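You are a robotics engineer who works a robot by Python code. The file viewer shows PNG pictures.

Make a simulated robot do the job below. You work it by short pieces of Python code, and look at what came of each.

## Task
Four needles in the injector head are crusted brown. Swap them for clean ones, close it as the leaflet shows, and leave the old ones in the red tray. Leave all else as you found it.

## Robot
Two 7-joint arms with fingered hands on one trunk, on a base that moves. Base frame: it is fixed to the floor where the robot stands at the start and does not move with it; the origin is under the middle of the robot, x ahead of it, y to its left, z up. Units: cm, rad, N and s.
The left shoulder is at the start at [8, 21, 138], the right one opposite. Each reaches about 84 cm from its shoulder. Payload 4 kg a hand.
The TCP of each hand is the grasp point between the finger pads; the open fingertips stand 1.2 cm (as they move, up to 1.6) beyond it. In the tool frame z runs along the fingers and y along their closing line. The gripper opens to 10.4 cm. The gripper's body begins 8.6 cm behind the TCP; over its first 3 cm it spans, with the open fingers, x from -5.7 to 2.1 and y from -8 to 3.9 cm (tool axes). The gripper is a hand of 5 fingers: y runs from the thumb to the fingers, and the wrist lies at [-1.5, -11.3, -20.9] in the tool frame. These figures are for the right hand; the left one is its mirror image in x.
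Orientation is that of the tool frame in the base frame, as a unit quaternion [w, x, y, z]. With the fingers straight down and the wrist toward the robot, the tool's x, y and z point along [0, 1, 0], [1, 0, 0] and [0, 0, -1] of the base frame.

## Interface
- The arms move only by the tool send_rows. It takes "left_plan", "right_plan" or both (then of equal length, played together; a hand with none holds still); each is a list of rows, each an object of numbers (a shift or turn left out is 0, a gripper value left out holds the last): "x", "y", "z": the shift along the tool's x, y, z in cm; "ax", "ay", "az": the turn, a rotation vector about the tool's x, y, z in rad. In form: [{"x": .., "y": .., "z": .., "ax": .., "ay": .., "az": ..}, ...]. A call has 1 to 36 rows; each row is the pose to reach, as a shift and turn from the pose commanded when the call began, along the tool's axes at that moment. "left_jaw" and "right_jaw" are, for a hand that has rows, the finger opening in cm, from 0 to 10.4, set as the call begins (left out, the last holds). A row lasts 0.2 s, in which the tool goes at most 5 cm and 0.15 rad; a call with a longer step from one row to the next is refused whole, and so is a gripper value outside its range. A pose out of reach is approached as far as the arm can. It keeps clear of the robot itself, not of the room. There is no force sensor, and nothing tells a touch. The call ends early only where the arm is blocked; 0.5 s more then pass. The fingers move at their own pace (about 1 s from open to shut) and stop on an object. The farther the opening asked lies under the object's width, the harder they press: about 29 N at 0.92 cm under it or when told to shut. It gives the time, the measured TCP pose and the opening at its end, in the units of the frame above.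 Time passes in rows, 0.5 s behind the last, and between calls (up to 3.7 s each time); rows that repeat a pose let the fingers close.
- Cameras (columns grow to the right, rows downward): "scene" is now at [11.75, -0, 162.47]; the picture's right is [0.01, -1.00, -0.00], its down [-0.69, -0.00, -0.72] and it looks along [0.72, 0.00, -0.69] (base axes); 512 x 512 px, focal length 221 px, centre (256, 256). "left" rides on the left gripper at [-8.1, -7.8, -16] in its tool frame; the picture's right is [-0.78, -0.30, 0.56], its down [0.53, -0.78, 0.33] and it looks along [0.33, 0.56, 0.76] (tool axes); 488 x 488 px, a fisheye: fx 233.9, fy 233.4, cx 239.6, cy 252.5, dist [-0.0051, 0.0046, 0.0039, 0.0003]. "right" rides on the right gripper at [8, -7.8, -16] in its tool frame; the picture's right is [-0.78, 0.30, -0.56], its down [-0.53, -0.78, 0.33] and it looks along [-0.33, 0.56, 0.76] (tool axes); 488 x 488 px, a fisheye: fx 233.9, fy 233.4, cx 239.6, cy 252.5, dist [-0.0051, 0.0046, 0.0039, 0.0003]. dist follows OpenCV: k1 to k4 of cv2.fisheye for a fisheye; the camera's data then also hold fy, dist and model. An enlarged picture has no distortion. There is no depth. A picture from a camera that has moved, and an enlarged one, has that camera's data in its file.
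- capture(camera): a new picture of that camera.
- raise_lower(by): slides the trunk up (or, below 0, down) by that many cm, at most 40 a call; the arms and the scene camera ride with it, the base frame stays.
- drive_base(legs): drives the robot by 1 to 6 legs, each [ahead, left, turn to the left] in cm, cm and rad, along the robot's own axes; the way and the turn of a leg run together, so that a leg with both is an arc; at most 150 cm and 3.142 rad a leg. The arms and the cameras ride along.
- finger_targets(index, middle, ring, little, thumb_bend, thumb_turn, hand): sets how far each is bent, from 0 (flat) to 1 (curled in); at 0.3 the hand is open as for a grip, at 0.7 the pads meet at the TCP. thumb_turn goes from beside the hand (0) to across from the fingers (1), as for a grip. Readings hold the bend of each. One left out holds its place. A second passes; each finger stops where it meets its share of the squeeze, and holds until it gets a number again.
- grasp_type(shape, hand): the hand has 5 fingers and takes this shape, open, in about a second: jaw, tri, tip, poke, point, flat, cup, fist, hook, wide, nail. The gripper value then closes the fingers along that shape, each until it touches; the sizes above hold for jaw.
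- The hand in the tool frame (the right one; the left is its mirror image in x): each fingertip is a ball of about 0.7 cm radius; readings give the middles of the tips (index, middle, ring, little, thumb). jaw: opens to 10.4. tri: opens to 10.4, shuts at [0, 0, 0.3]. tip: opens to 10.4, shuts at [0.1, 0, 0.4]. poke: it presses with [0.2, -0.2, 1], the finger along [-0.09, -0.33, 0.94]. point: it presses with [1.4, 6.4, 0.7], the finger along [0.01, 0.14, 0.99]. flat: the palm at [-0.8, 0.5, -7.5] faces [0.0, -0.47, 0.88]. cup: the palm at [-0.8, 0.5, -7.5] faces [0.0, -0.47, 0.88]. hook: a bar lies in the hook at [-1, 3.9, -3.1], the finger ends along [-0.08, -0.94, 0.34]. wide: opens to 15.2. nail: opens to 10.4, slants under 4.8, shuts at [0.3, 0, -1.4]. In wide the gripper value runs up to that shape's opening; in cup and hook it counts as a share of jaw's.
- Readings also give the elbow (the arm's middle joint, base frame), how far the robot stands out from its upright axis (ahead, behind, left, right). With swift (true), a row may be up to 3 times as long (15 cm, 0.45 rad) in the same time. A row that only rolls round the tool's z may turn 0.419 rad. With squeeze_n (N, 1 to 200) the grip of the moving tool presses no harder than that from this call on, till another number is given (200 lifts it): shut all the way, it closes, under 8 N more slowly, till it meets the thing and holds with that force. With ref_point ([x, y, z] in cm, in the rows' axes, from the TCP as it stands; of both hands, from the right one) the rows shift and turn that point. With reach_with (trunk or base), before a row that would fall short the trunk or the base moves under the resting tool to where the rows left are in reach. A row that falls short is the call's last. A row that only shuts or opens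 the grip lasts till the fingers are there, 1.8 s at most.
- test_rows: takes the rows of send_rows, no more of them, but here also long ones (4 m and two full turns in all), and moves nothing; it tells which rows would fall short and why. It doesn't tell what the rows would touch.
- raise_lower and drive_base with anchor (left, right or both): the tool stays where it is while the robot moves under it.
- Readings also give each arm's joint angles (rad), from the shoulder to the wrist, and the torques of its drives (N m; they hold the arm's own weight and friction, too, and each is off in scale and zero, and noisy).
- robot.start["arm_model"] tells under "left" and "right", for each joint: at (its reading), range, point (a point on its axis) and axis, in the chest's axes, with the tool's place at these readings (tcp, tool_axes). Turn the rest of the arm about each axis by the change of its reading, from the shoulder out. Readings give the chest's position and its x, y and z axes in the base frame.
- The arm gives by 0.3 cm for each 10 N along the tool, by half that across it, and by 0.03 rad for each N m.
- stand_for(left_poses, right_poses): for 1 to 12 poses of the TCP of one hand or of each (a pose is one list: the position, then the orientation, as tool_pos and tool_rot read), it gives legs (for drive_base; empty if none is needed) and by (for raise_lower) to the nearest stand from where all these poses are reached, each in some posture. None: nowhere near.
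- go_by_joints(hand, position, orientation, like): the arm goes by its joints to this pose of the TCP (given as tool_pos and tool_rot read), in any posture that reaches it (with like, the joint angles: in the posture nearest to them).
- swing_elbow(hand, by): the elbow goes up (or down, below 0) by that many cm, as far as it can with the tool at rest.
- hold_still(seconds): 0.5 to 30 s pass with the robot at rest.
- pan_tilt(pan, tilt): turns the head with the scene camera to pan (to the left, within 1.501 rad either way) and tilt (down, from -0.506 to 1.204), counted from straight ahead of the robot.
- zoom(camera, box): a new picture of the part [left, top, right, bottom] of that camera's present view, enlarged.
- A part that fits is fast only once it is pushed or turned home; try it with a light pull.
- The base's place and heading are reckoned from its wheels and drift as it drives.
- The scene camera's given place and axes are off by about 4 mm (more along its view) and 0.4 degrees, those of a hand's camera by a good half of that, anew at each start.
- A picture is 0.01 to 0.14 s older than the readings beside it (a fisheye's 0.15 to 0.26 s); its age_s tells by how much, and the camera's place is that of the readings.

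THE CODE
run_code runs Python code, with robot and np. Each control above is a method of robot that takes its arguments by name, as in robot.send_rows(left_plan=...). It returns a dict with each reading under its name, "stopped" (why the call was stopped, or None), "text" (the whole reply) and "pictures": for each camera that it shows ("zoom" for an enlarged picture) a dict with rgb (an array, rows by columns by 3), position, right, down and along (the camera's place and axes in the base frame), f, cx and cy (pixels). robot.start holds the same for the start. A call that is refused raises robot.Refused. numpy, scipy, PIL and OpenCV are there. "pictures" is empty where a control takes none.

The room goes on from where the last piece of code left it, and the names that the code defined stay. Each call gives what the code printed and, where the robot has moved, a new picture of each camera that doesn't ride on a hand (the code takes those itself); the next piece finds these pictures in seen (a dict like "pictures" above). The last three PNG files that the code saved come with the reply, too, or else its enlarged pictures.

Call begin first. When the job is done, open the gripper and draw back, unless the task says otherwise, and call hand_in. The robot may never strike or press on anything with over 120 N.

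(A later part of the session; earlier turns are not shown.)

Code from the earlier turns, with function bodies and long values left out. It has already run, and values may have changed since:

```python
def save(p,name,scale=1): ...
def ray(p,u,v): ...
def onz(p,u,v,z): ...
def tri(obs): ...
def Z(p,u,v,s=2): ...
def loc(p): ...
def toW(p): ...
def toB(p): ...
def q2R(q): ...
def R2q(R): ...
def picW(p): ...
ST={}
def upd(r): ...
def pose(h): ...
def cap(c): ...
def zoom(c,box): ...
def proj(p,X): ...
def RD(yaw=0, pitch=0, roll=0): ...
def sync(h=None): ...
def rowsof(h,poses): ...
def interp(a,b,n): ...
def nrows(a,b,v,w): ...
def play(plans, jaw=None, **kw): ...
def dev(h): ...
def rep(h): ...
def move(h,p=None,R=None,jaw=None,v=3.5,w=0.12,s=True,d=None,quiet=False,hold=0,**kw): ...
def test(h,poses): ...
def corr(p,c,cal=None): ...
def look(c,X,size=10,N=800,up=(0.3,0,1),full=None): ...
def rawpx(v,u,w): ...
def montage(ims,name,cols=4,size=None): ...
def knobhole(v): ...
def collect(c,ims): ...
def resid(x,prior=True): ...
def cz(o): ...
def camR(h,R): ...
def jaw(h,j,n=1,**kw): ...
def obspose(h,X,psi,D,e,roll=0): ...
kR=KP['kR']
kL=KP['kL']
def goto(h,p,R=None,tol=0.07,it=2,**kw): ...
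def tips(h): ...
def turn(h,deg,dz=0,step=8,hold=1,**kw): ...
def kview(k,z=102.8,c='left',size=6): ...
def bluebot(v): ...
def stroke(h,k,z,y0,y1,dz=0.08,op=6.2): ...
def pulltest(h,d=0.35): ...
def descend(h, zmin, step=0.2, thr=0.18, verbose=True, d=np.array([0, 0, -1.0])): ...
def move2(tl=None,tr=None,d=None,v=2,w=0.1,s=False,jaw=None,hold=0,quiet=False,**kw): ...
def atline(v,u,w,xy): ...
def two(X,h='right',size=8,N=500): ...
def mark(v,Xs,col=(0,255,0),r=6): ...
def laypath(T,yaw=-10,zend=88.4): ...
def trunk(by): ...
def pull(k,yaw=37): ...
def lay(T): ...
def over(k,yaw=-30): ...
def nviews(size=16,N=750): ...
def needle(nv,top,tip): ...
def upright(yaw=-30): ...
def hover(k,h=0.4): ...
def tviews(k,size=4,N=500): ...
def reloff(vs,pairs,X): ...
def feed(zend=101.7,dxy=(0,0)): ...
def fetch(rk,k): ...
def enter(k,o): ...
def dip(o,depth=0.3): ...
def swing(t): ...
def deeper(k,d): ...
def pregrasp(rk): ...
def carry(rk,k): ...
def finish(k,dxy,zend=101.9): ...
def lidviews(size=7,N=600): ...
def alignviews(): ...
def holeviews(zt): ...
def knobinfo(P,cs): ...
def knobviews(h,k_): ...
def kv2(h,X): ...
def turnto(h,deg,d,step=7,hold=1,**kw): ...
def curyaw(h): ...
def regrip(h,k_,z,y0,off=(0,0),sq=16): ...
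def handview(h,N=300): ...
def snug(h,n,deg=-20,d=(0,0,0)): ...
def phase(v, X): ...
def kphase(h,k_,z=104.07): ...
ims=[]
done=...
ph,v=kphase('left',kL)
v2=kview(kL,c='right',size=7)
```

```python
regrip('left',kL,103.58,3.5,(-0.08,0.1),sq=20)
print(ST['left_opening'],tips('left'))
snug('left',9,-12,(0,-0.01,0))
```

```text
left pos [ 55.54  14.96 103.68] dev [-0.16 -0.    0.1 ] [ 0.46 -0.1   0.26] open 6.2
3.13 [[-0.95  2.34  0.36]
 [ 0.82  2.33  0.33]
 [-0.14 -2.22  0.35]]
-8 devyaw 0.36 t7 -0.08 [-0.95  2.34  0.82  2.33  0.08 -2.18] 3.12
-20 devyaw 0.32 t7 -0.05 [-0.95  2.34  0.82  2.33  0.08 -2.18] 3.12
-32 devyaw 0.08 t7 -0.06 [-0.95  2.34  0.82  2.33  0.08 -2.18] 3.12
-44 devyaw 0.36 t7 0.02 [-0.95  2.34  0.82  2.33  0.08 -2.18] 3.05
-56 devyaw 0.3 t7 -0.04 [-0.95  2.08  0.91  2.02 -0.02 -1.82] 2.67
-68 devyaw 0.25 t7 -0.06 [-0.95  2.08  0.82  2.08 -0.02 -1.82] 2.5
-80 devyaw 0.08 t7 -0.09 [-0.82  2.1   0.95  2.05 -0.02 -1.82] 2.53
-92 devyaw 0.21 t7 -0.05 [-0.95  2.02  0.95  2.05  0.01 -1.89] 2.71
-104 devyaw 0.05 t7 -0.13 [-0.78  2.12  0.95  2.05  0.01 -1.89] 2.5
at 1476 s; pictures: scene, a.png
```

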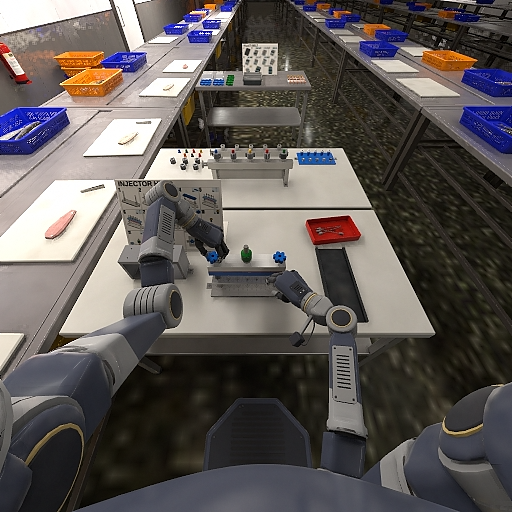

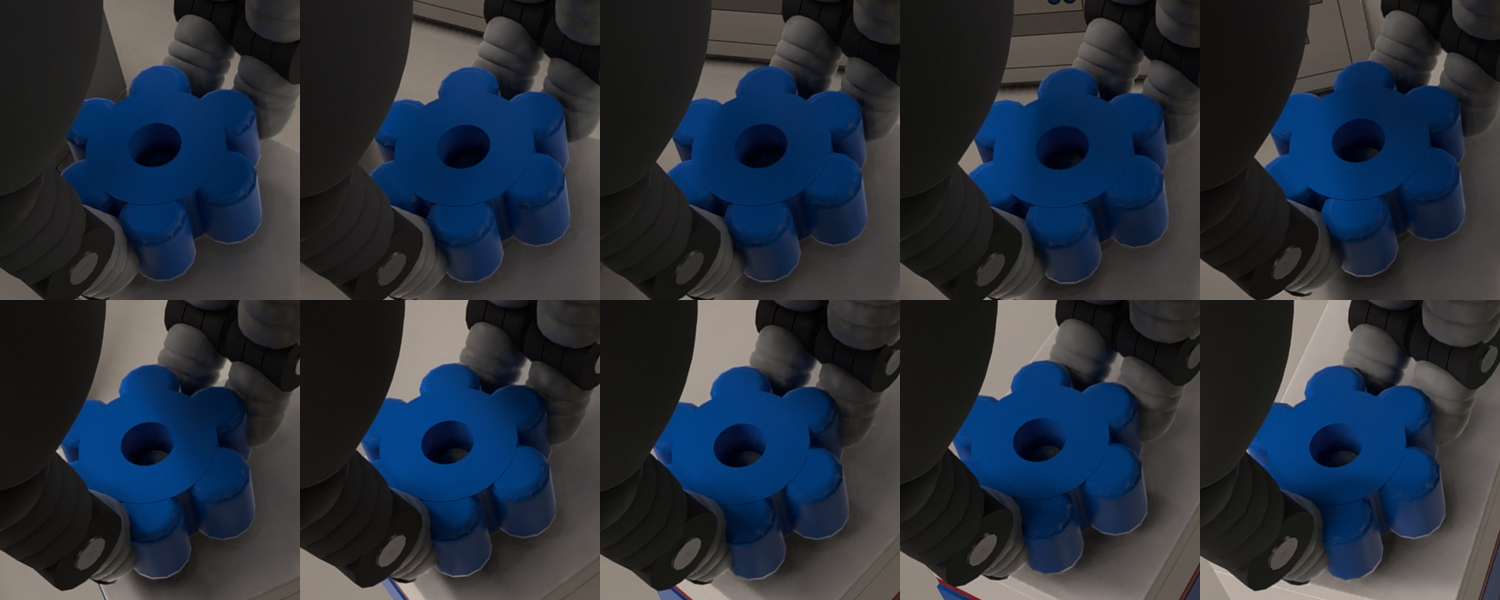

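```python
jaw('left',6.4,4)
ph,v=kphase('left',kL);print('phase',ph)
y0=(ph+30+10)%60-10;print(y0)
regrip('left',kL,103.55,y0,(-0.08,0.1),sq=20)
print(ST['left_opening'],tips('left'))
snug('left',9,-10,(0,-0.01,0))
```

```text
phase -10.543087691944224
19.456912308055777
left pos [ 55.62  14.88 103.55] dev [-0.08 -0.09 -0.  ] [0.18 0.18 0.08] open 6.17
3.06 [[-0.73  2.25  0.37]
 [ 0.93  2.29  0.39]
 [-0.1  -2.34  0.33]]
9 devyaw -0.19 t7 -0.18 [-0.81  2.46  0.93  2.29 -0.1  -2.34] 3.03
-1 devyaw 0.2 t7 -0.15 [-0.76  2.34  0.93  2.29 -0.1  -2.34] 3.02
-11 devyaw -0.21 t7 -0.15 [-0.76  2.34  0.93  2.29 -0.1  -2.34] 3.01
-21 devyaw -0.0 t7 -0.2 [-0.88  2.32  0.93  2.29 -0.02 -2.32] 2.95
-31 devyaw 0.02 t7 -0.18 [-0.88  2.32  0.93  2.29 -0.02 -2.32] 2.95
-41 devyaw 0.33 t7 -0.2 [-0.88  2.32  0.93  2.29 -0.02 -2.32] 2.95
-51 devyaw 0.19 t7 -0.22 [-0.88  2.32  0.93  2.29  0.01 -2.34] 2.95
-61 devyaw 0.11 t7 -0.23 [-0.88  2.32  0.93  2.29  0.01 -2.34] 2.95
-71 devyaw 0.22 t7 -0.18 [-0.88  2.32  0.93  2.29  0.01 -2.34] 2.96
at 1496 s; pictures: scene, a.png
```

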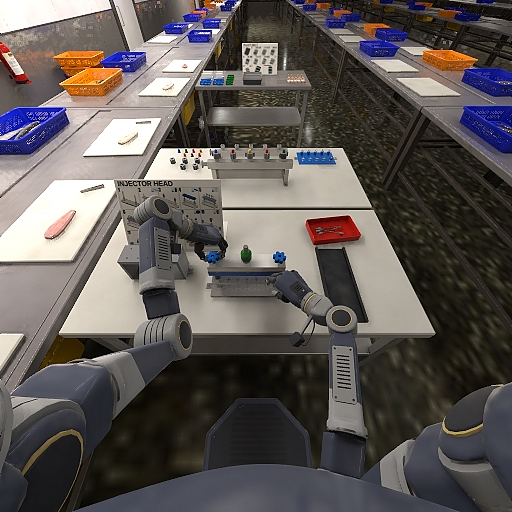

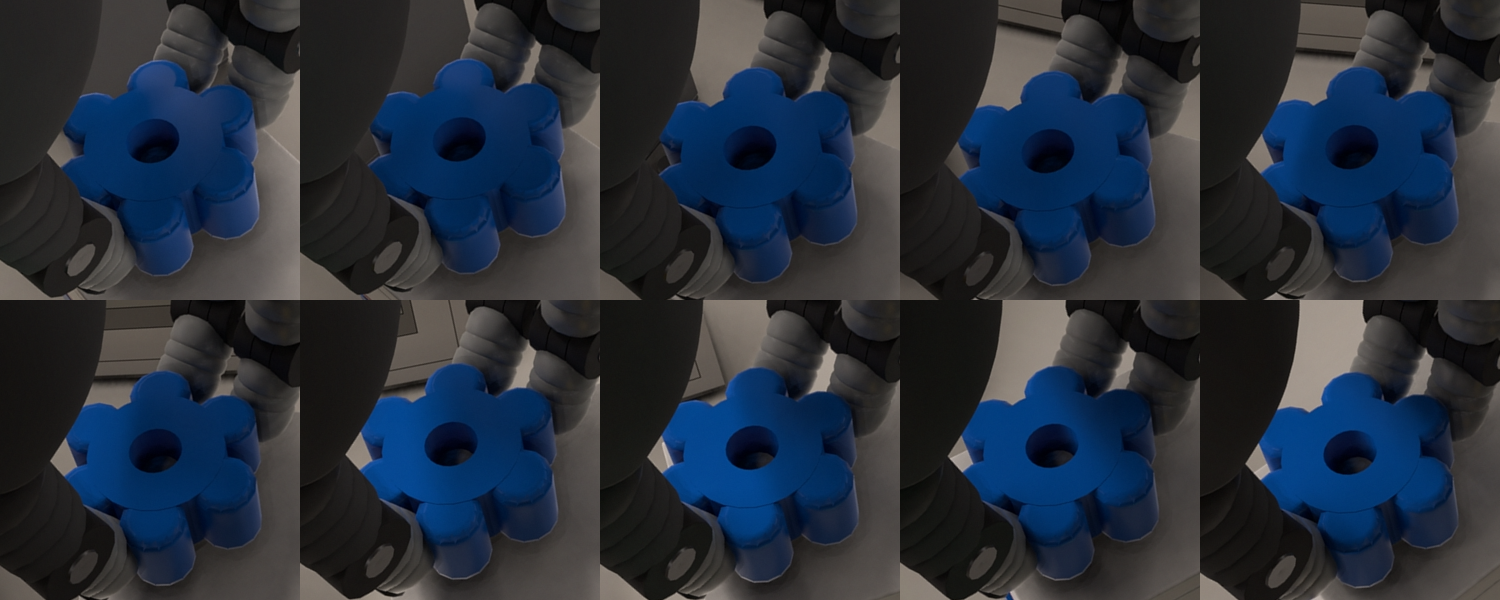

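```python
snug('left',5,-9,(0,-0.01,0))
```

```text
-80 devyaw 0.16 t7 -0.29 [-0.88  2.32  0.93  2.29  0.01 -2.34] 2.96
-89 devyaw 0.2 t7 -0.21 [-0.88  2.32  0.93  2.29  0.01 -2.34] 2.99
-98 devyaw 0.39 t7 -0.36 [-0.88  2.32  0.93  2.29 -0.23 -2.31] 2.99
-107 devyaw 0.45 t7 -0.36 [-0.88  2.32  0.93  2.29 -0.04 -2.27] 2.99
-116 devyaw 0.58 t7 -0.38 [-0.88  2.32  0.75  2.23 -0.04 -2.27] 2.93
at 1500 s; pictures: scene, a.png
```

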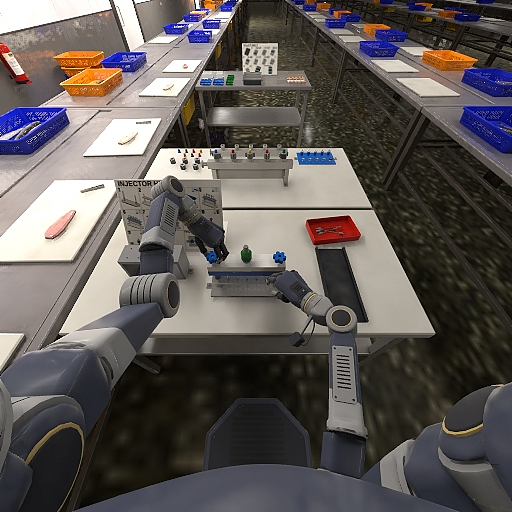

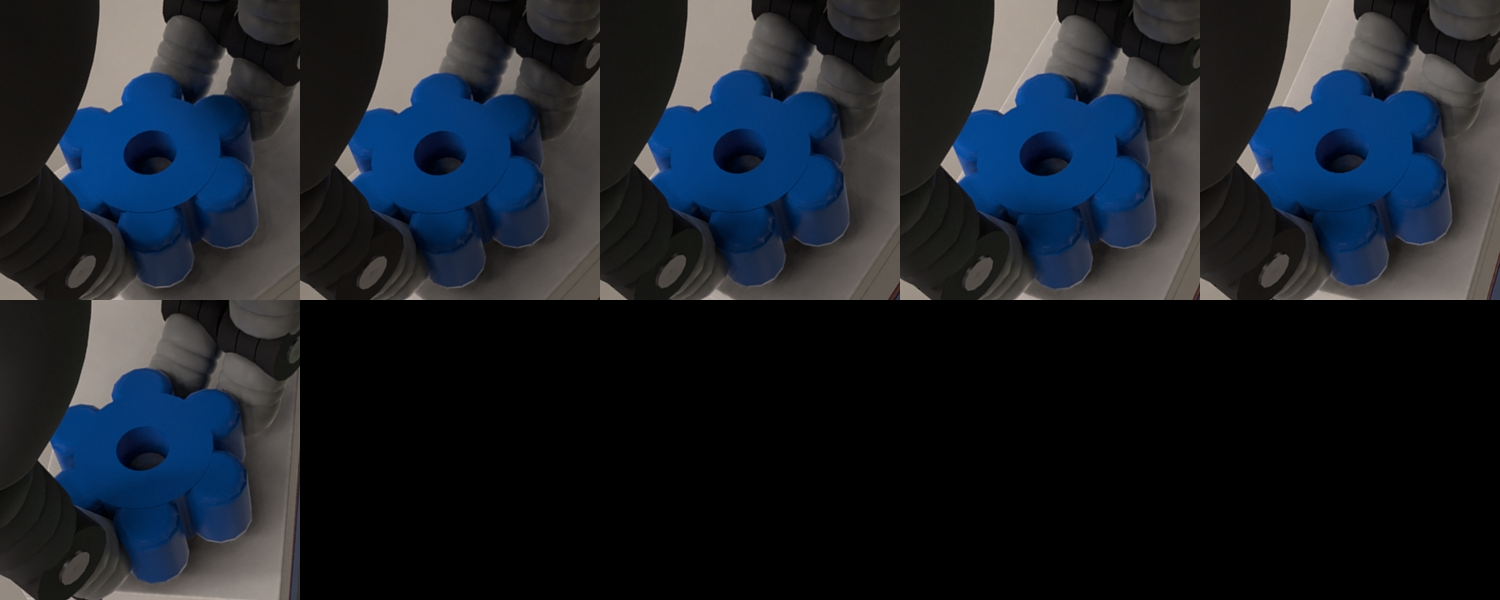

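```python
jaw('left',6.4,4)
ph,v=kphase('left',kL);print('phase',ph)
y0=(ph+30+20)%60-20;print(y0)
regrip('left',kL,103.55,y0,(-0.08,0.1),sq=32)
print(ST['left_opening'],tips('left'))
snug('left',4,-8,(0,-0.01,0))
```

```text
phase -21.17043254911572
8.82956745088428
left pos [ 55.67  14.99 103.48] dev [-0.03  0.02 -0.07] [-0.01  0.26 -0.23] open 6.19
2.77 [[-0.89  2.29  0.45]
 [ 0.86  2.32  0.48]
 [-0.22 -2.16  0.25]]
1 devyaw 0.67 t7 -0.18 [-0.82  2.45  0.95  2.17 -0.39 -2.27] 2.78
-7 devyaw 0.93 t7 -0.43 [-0.78  2.39  0.95  2.17 -0.39 -2.27] 2.66
-15 devyaw 0.71 t7 -0.49 [-1.02  1.59  1.06  1.97 -0.28 -2.01] 2.3
-23 devyaw 1.21 t7 -0.62 [-1.    1.74  0.99  1.89 -0.58 -1.95] 2.03
at 1514 s; pictures: scene, a.png
```

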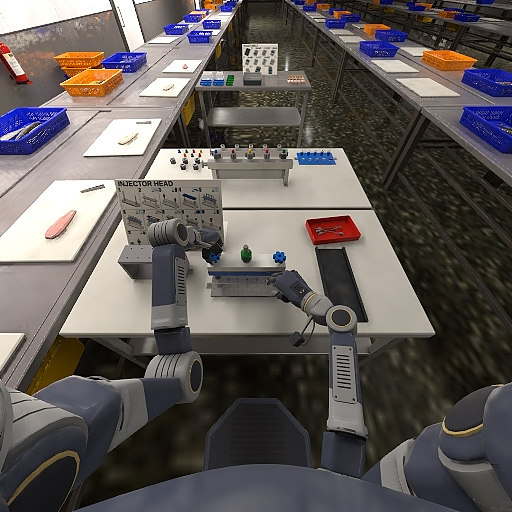

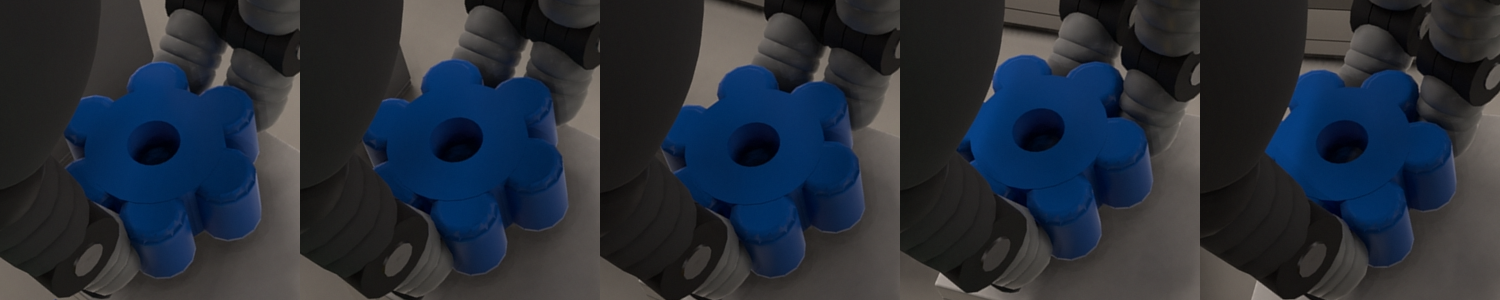

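```python
jaw('left',6.4,4)
ph,v=kphase('left',kL);print('phase',ph)
save(v,'a.png')
```

```text
phase -24.81816583256362
at 1517 s; pictures: scene, a.png
```

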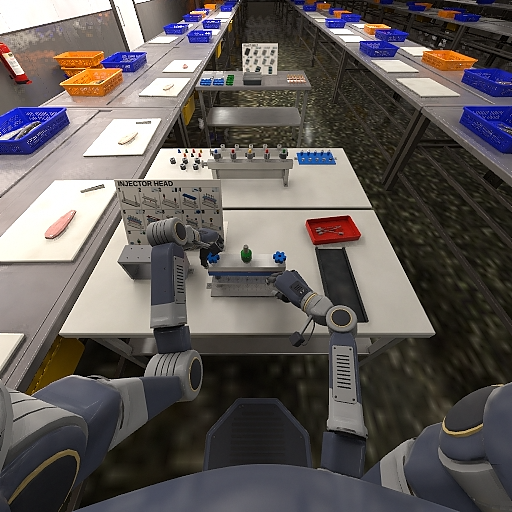

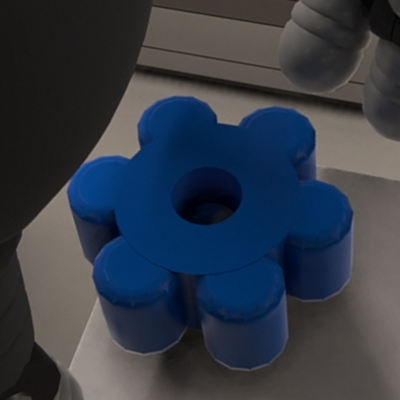

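```python
regrip('left',kL,103.5,10,(-0.08,0.1),sq=32)
print(ST['left_opening'],tips('left'))
snug('left',4,-8,(0,-0.01,0))
jaw('left',6.4,4)
ph,v=kphase('left',kL);print('phase',ph)
save(v,'b.png')
```

```text
left pos [ 55.67  14.89 103.61] dev [-0.03 -0.07  0.11] [-0.15 -0.06 -0.16] open 6.17
2.66 [[-0.94  2.16  0.37]
 [ 0.88  2.23  0.44]
 [ 0.14 -2.2   0.37]]
2 devyaw 0.17 t7 -0.05 [-1.03  2.33  0.89  2.2  -0.22 -2.24] 2.6
-6 devyaw 0.68 t7 -0.19 [-0.65  2.34  0.88  2.06 -0.61 -2.15] 2.58
-14 devyaw 1.29 t7 -0.44 [-0.59  2.33  0.87  1.98 -0.68 -2.21] 2.64
phase -25.430844094274132
at 1527 s; pictures: scene, a.png, b.png
```

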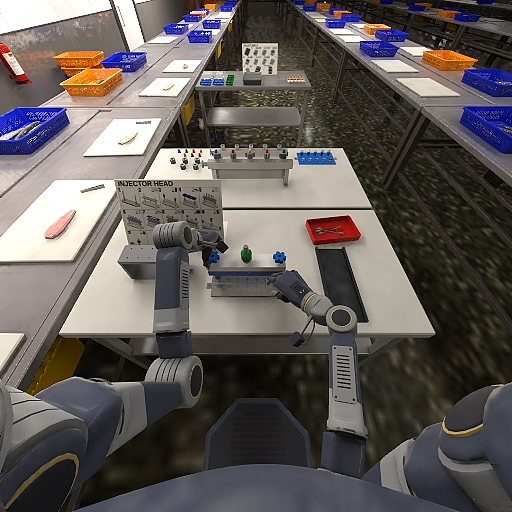

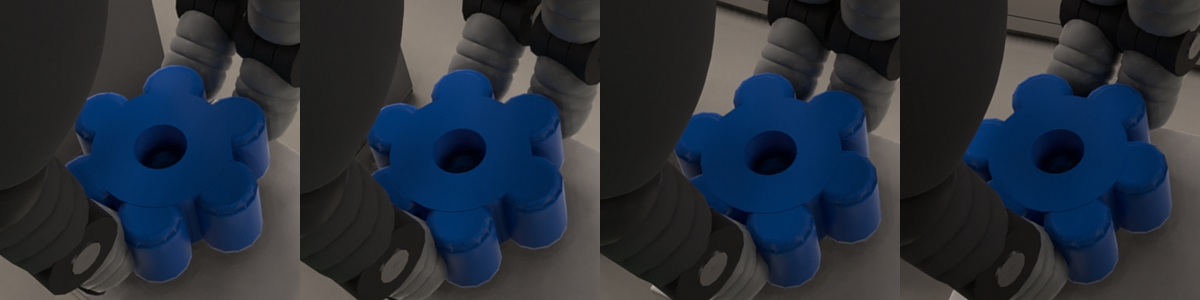

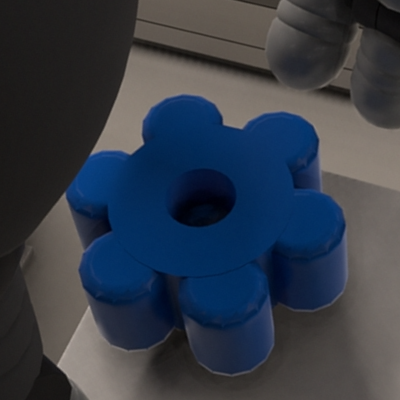

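```python
move('left',d=[0,0,7])
print(curyaw('left'))
move('left',[50,26,116],RD(-20))
a=kview(kL,c='right',size=7)
b=look('right',[55.7,3.85,100],34,500,up=(0,0,1))
montage([a,b],'a.png',2)
rep('left');rep('right')
```

```text
left pos [ 55.59  14.81 110.69] dev [-0.12 -0.05  0.21] [-0.16 -0.03  0.04] open 6.46
-13.986455984460518
left pos [ 50.07  26.08 115.75] dev [ 0.07  0.08 -0.25] [ 0.12  0.34 -0.54] open 6.46
left pos [ 50.07  26.08 115.75] dev [ 0.07  0.08 -0.25] [ 0.12  0.34 -0.54] open 6.46
right pos [ 45.51  -4.07 100.81] dev [-0.17 -0.12 -0.12] [-0.17  0.52 -0.01] open 1.84
at 1530 s; pictures: scene, a.png
```

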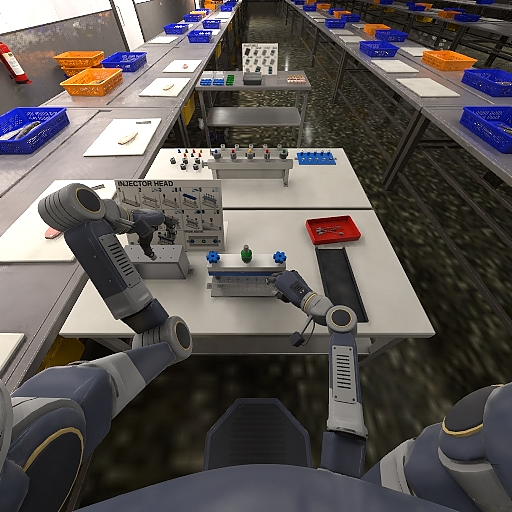

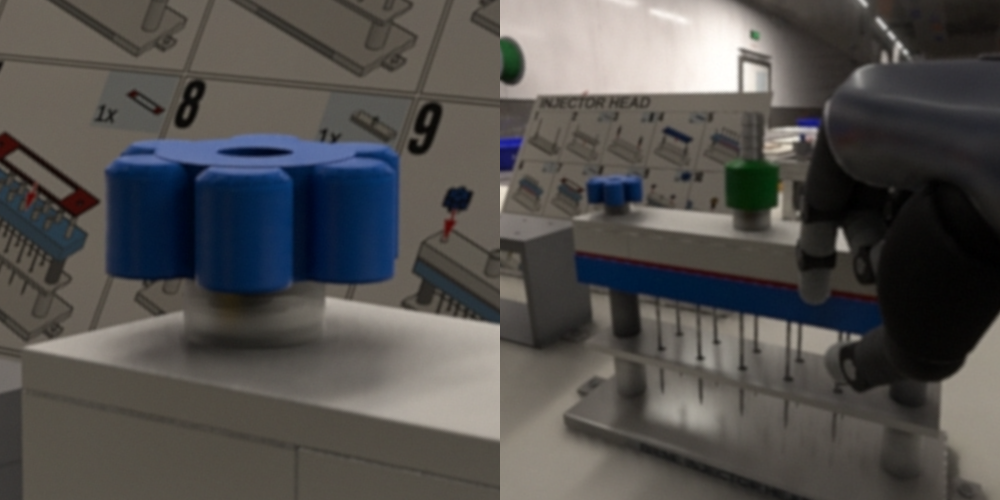

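```python
move('right',d=[-4,-4,0])
move('right',d=[0,-2,14])
move('left',[42,36,120],RD(-20))
a=look('left',[75,32,99],42,900,up=(0,0,1))
save(a,'a.png')
```

```text
right pos [ 41.53  -7.81 100.81] dev [0.02 0.27 0.  ] [-0.11  0.02 -0.02] open 1.84
right pos [ 41.6  -10.   115.04] dev [ 0.08 -0.19  0.23] [0. 0. 0.] open 1.84
left pos [ 42.27  35.94 120.11] dev [ 0.27 -0.06  0.11] [ 0.02 -0.16  0.07] open 6.46
at 1534 s; pictures: scene, a.png
```

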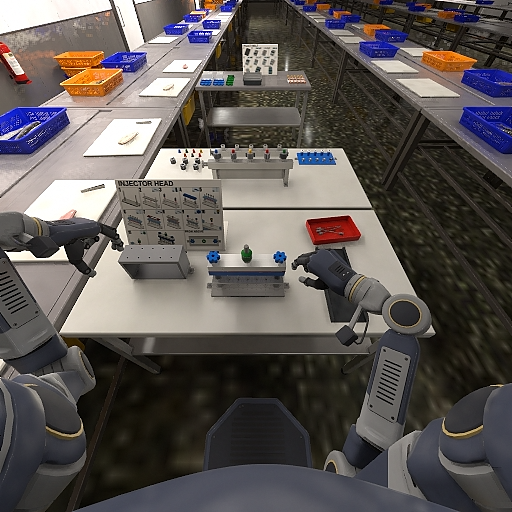

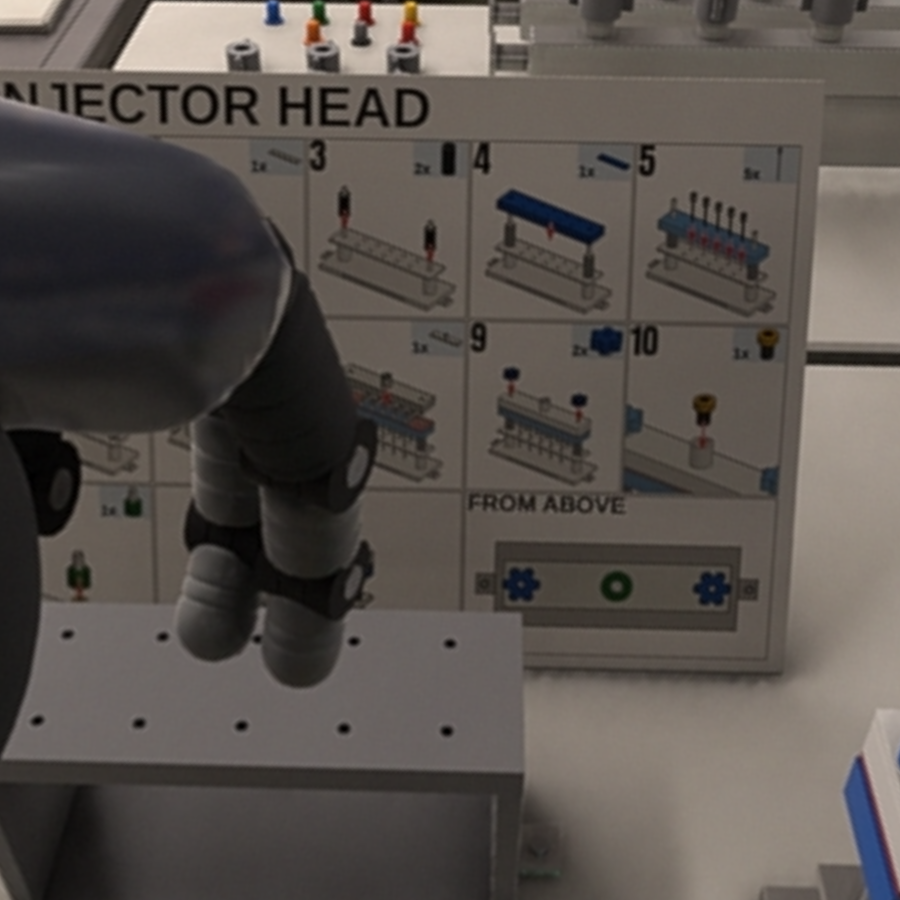

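```python
a=look('scene',[75,33,98],42,800,up=(0,0,1))
b=look('right',[75,33,98],42,800,up=(0,0,1))
montage([a,b],'a.png',2)
r=robot.grasp_type(shape='tri',hand='right');upd(r)
move('right',[50,-9,115],RD(40),jaw=6.4)
move('right',[kR[0],kR[1],110],RD(40))
ph,v=kphase('right',kR);print(ph)
save(v,'b.png')
print(ST['right_joints'] if 'right_joints' in ST else [k for k in ST.keys()])
```

```text
right pos [ 50.17  -8.99 115.01] dev [0.17 0.01 0.01] [-0.    0.    0.24] open 6.48
right pos [ 55.39  -7.22 109.85] dev [-0.33 -0.05 -0.15] [ 0.26 -0.62 -0.33] open 6.48
17.871732122831006
['stopped', 'time_s', 'left_tool_pos', 'left_tool_rot', 'left_opening', 'left_shape', 'left_bend', 'left_fingertips', 'left_joint angles', 'left_joint torques', 'left_elbow', 'right_tool_pos', 'right_tool_rot', 'right_opening', 'right_shape', 'right_bend', 'right_fingertips', 'right_joint angles', 'right_joint torques', 'right_elbow', 'trunk travel left (down, up)', 'robot x, y, heading', 'stands out', 'chest position', 'chest axes', 'head pan, tilt', "left joints allow a turn about the tool's z of", "right joints allow a turn about the tool's z of", 'right hand out of reach, approached as far as the arm can']
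at 1538 s; pictures: scene, a.png, b.png
```

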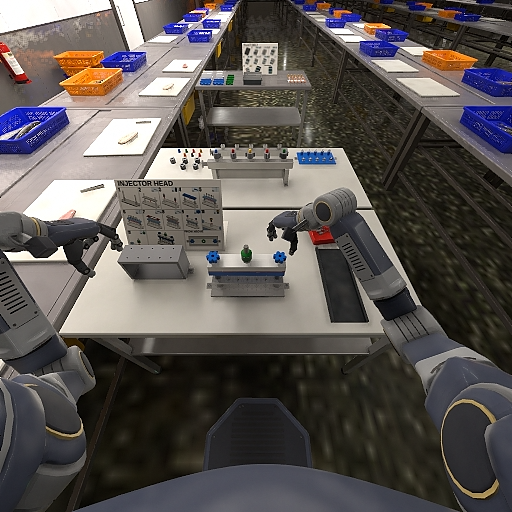

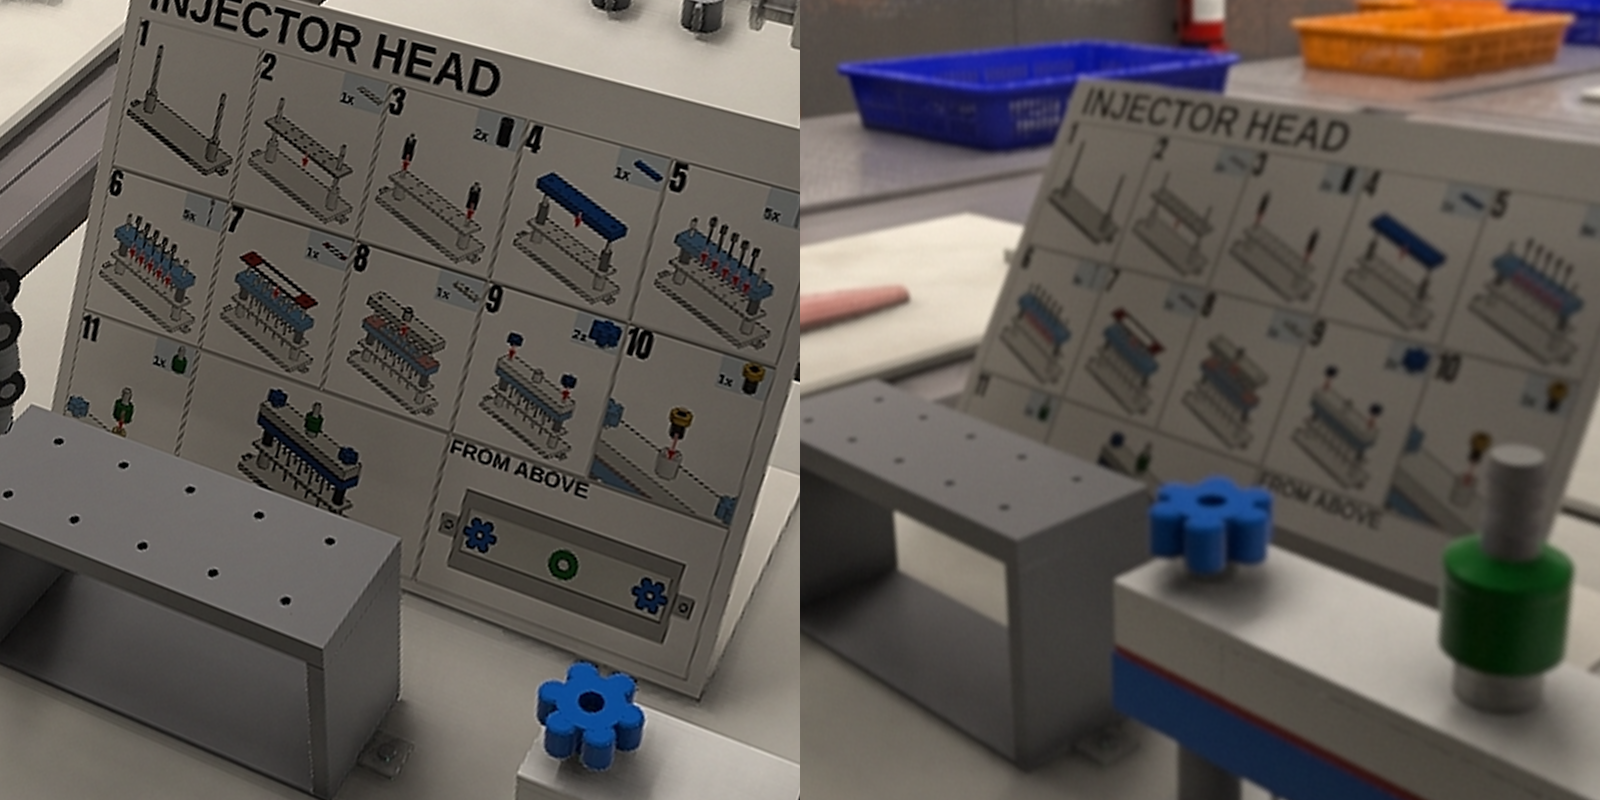

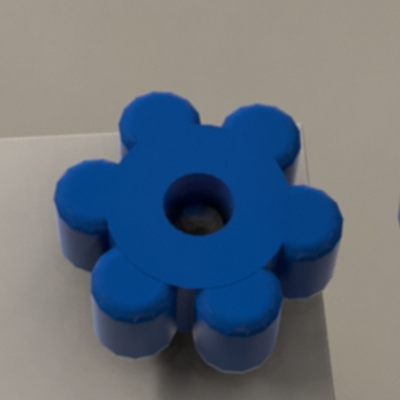

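```python
goto('right',[kR[0],kR[1],107],RD(48))
regrip('right',kR,103.55,48,(-0.05,0),sq=28)
print(ST['right_opening'],tips('right'))
snug('right',3,-8,(0,0,0))
jaw('right',6.4,4)
ph,v=kphase('right',kR);print('phase',ph)
save(v,'b.png')
```

```text
right pos [ 55.73  -7.08 107.07] dev [0.   0.09 0.07] [-0.01 -0.11  0.05] open 6.48
right pos [ 55.8   -7.13 103.58] dev [0.12 0.04 0.03] [-0.01 -0.11  0.05] open 6.21
2.79 [[ 0.86  2.25  0.42]
 [-0.76  2.33  0.34]
 [ 0.14 -2.18  0.26]]
40 devyaw -0.17 t7 -0.09 [ 0.82  2.25 -0.82  2.37 -0.28 -2.13] 2.65
32 devyaw 0.05 t7 0.22 [ 1.01  2.   -0.83  2.11 -0.23 -2.01] 2.41
24 devyaw 0.26 t7 0.37 [ 1.08  1.86 -0.81  1.65 -0.55 -1.96] 1.92
phase 17.624564776221995
at 1552 s; pictures: scene, a.png, b.png
```

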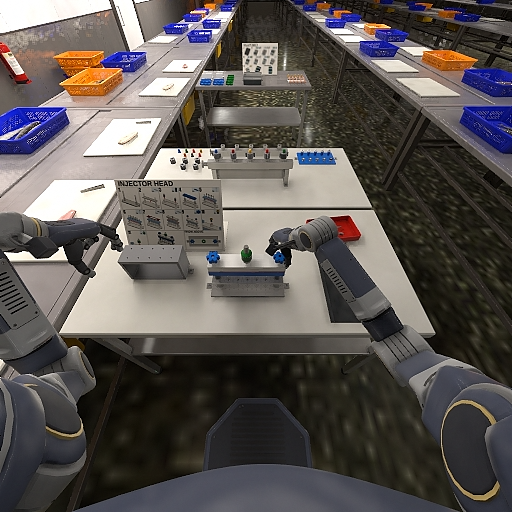

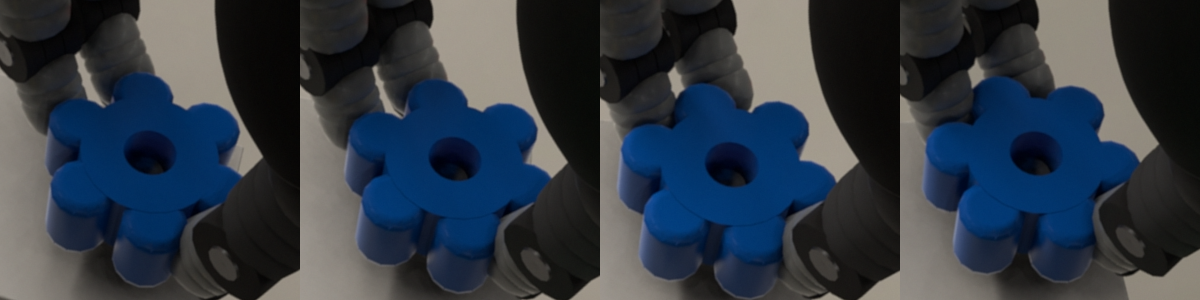

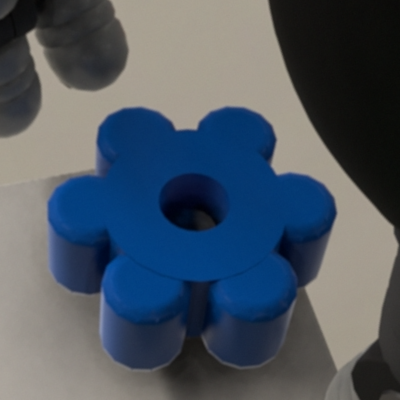

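```python
move('right',d=[0,0,9])
move('right',[44,-12,116],RD(20))
p,R=obspose('right',[55.7,3.85,95],12,34,14)
print(p)
```

```text
right pos [ 55.76  -7.16 112.82] dev [0.08 0.02 0.16] [0. 0. 0.] open 6.41
right pos [ 44.25 -12.02 115.73] dev [ 0.25 -0.02 -0.27] [-0.07  0.14  0.43] open 6.41
[39.69 -7.73 93.53]
at 1554 s; pictures: scene
```

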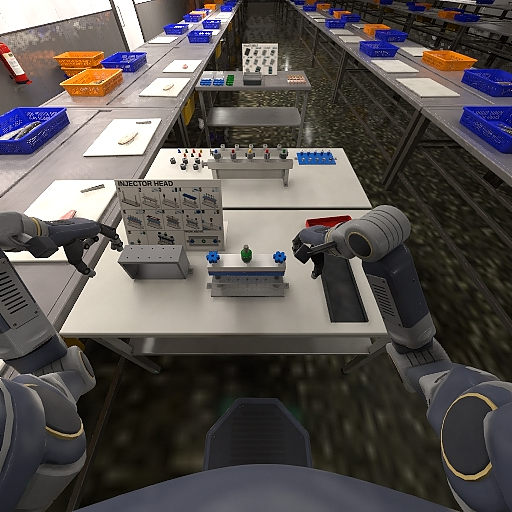

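```python
move('right',[42,-14,108],RD(18,37),jaw=3)
move('right',[42,-14,100],RD(18,37))
a=look('right',[55.7,3.85,96],34,1000,up=(0,0,1))
save(a,'a.png')
b=look('scene',[85,-35,86],26,500,up=(0,0,1))
c=look('scene',[55.7,3.85,97],36,500,up=(0,0,1))
d=kview(kR,c='right',size=7)
montage([b,c,d],'b.png',3)
```

```text
right pos [ 41.85 -13.83 108.14] dev [-0.15  0.17  0.14] [ 0.11  0.11 -0.46] open 2.91
right pos [ 41.9  -14.34  99.99] dev [-0.1  -0.34 -0.01] [0.15 0.33 0.18] open 2.92
at 1557 s; pictures: scene, a.png, b.png
```

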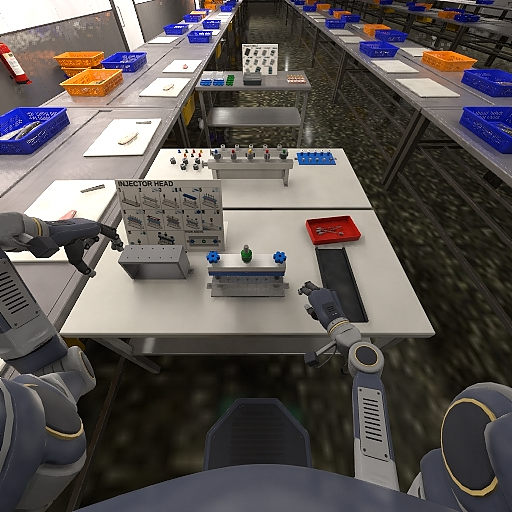

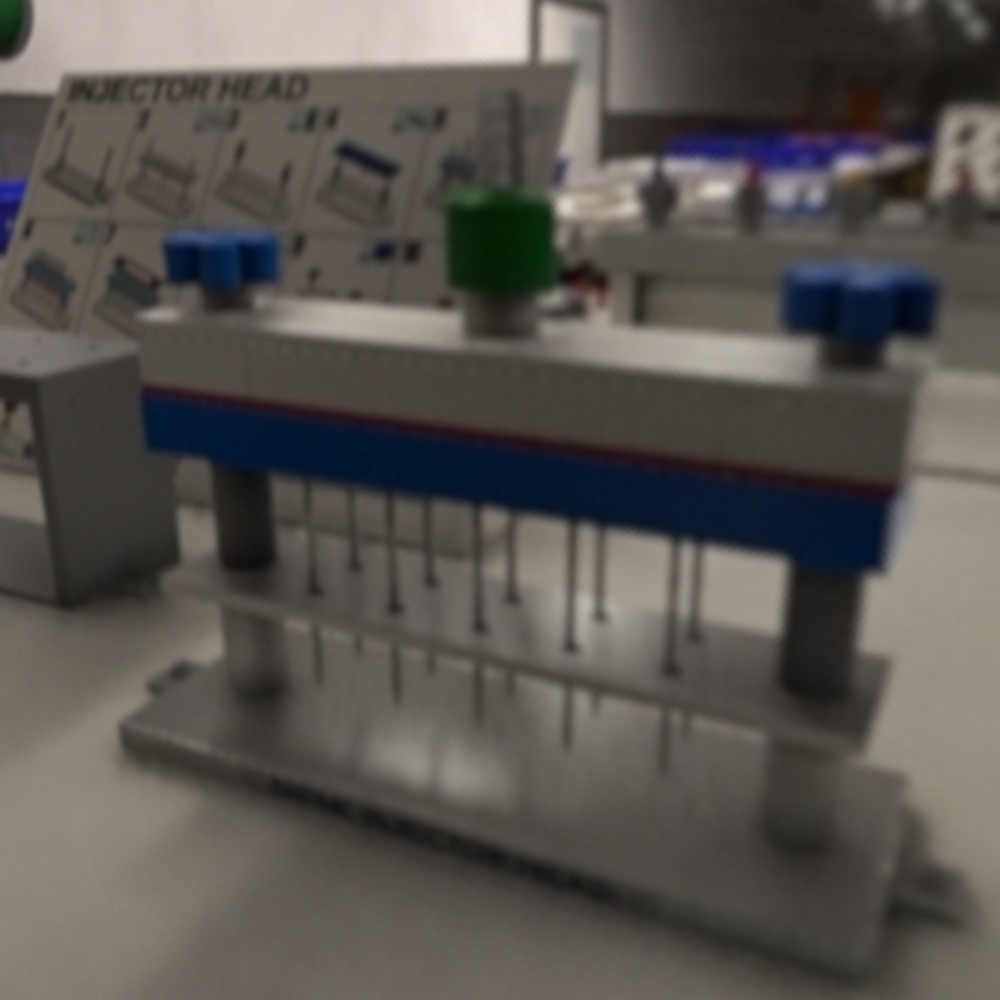

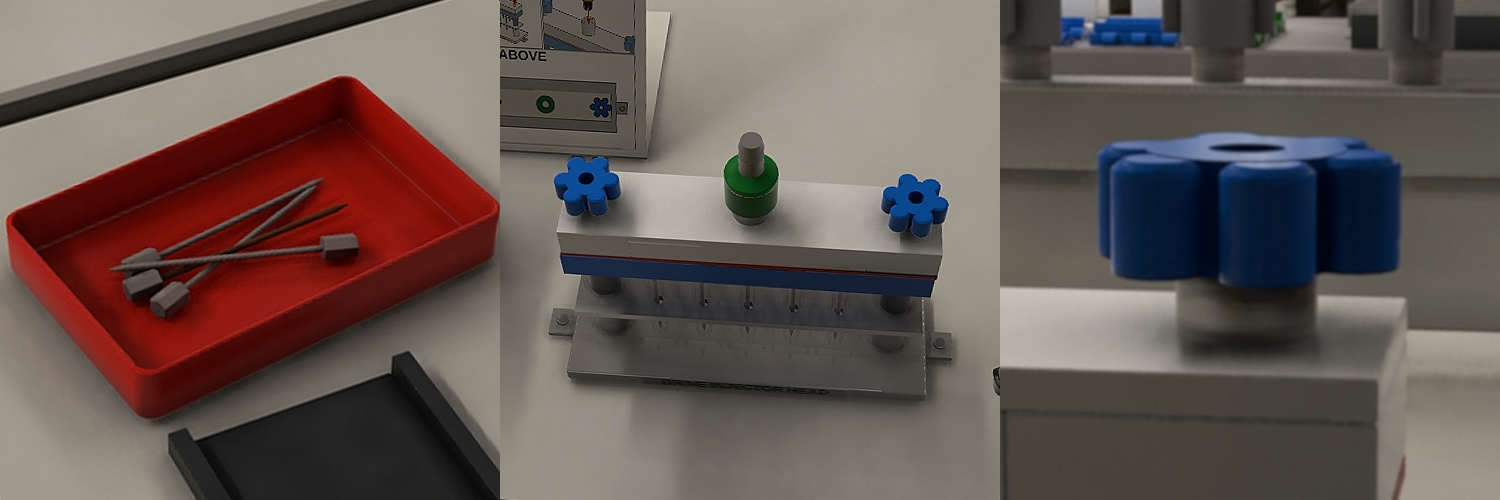

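```python
b=look('scene',[85,-33,86],15,800,up=(0,0,1))
save(b,'a.png')
ims=[look('right',[55.7,y,92],11,700,up=(0,0,1)) for y in (8,0)]
montage(ims,'b.png',2)
```

```text
at 1557 s; pictures: a.png, b.png
```

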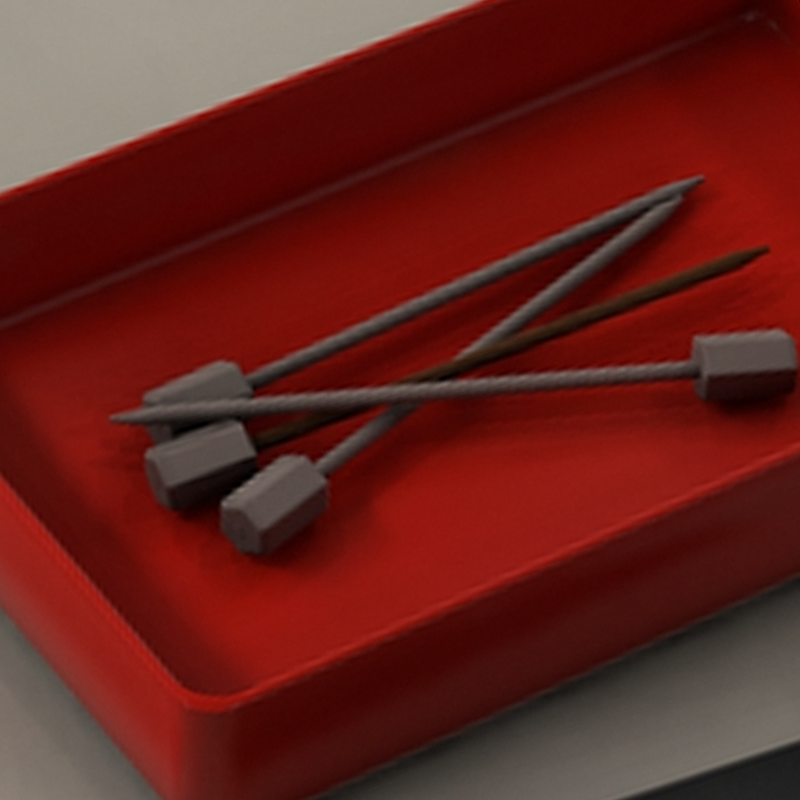

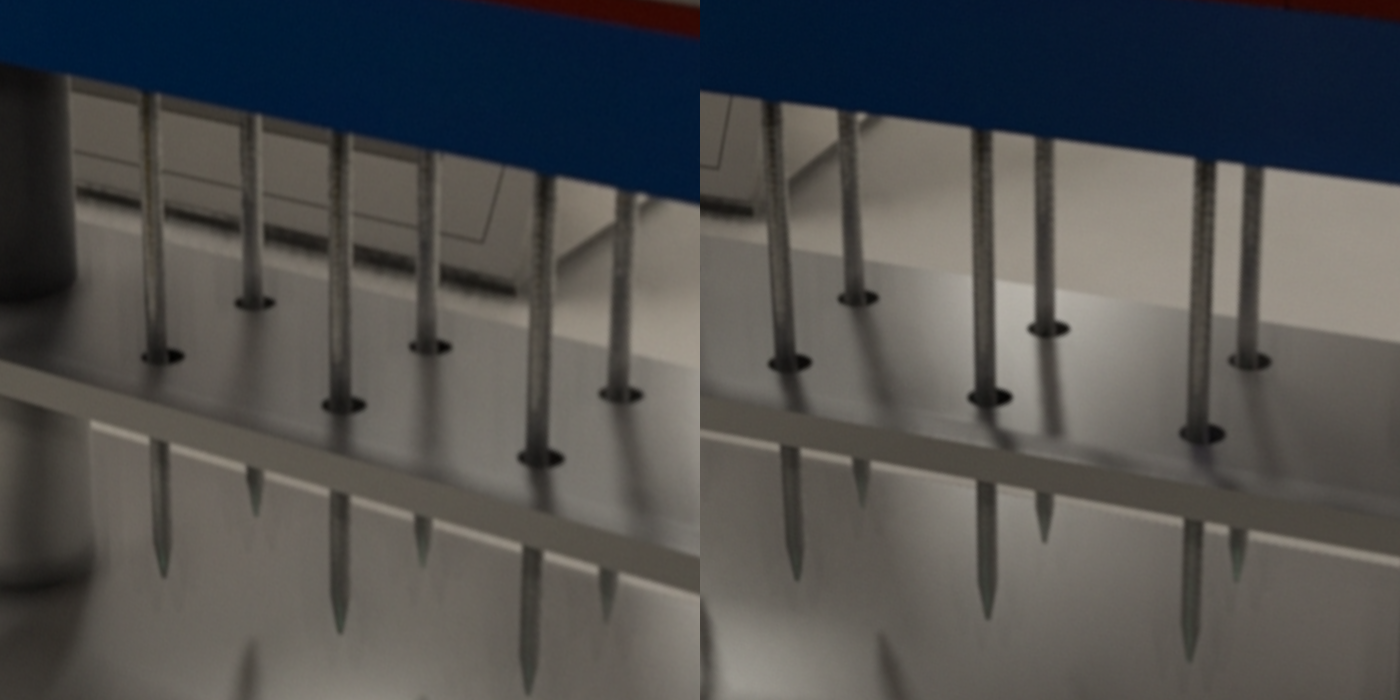

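```python
move('right',[42,-16,112],RD(18,37))
move('right',[52,-32,112],RD(0,20))
move('right',[72,-42,104],RD(0,20))
b=look('right',[85,-33,86],15,800,up=(0,0,1))
save(b,'a.png')
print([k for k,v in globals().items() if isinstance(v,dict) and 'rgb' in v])
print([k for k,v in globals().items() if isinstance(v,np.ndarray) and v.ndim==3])
```

```text
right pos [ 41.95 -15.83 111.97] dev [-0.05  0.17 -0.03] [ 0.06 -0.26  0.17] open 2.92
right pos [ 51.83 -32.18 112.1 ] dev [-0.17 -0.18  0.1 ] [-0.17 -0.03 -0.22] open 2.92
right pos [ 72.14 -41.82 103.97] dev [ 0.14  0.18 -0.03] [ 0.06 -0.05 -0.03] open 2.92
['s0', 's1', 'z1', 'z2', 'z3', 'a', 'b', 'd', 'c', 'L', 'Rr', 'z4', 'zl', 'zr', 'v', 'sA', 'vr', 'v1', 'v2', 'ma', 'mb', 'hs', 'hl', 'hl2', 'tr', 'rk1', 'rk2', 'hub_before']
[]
at 1563 s; pictures: scene, a.png
```

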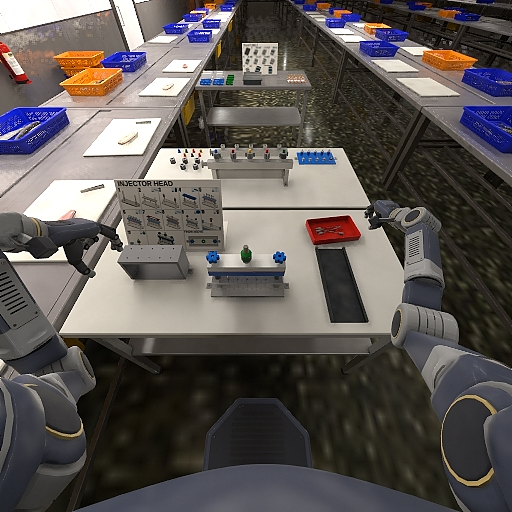

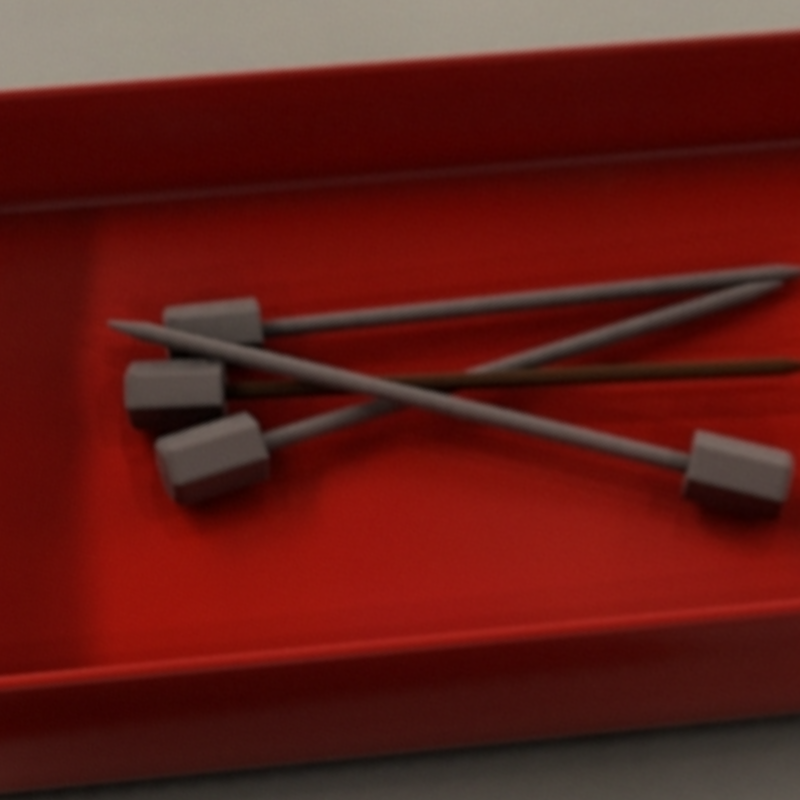

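```python
import cv2
names=['z1','z2','z3','z4','zl','zr','L','Rr','sA','vr','v1','ma','mb','hs','hl','hl2','tr','rk1','rk2','hub_before']
ims=[]
for n in names:
    im=cv2.resize(np.ascontiguousarray(globals()[n]['rgb']).astype(np.uint8),(400,400),interpolation=cv2.INTER_AREA)
    cv2.putText(im,n,(5,25),0,0.9,(255,255,0),2);ims.append(im)
from PIL import Image
def mont(ims,fn,cols):
    h,w=ims[0].shape[:2];rows=(len(ims)+cols-1)//cols
    M=np.zeros((rows*h,cols*w,3),np.uint8)
    for i,im in enumerate(ims): M[i//cols*h:i//cols*h+h,i%cols*w:i%cols*w+w]=im
    Image.fromarray(M).save(fn)
mont(ims[:10],'a.png',4);mont(ims[10:],'b.png',4)
```

```text
at 1563 s; pictures: a.png, b.png
```

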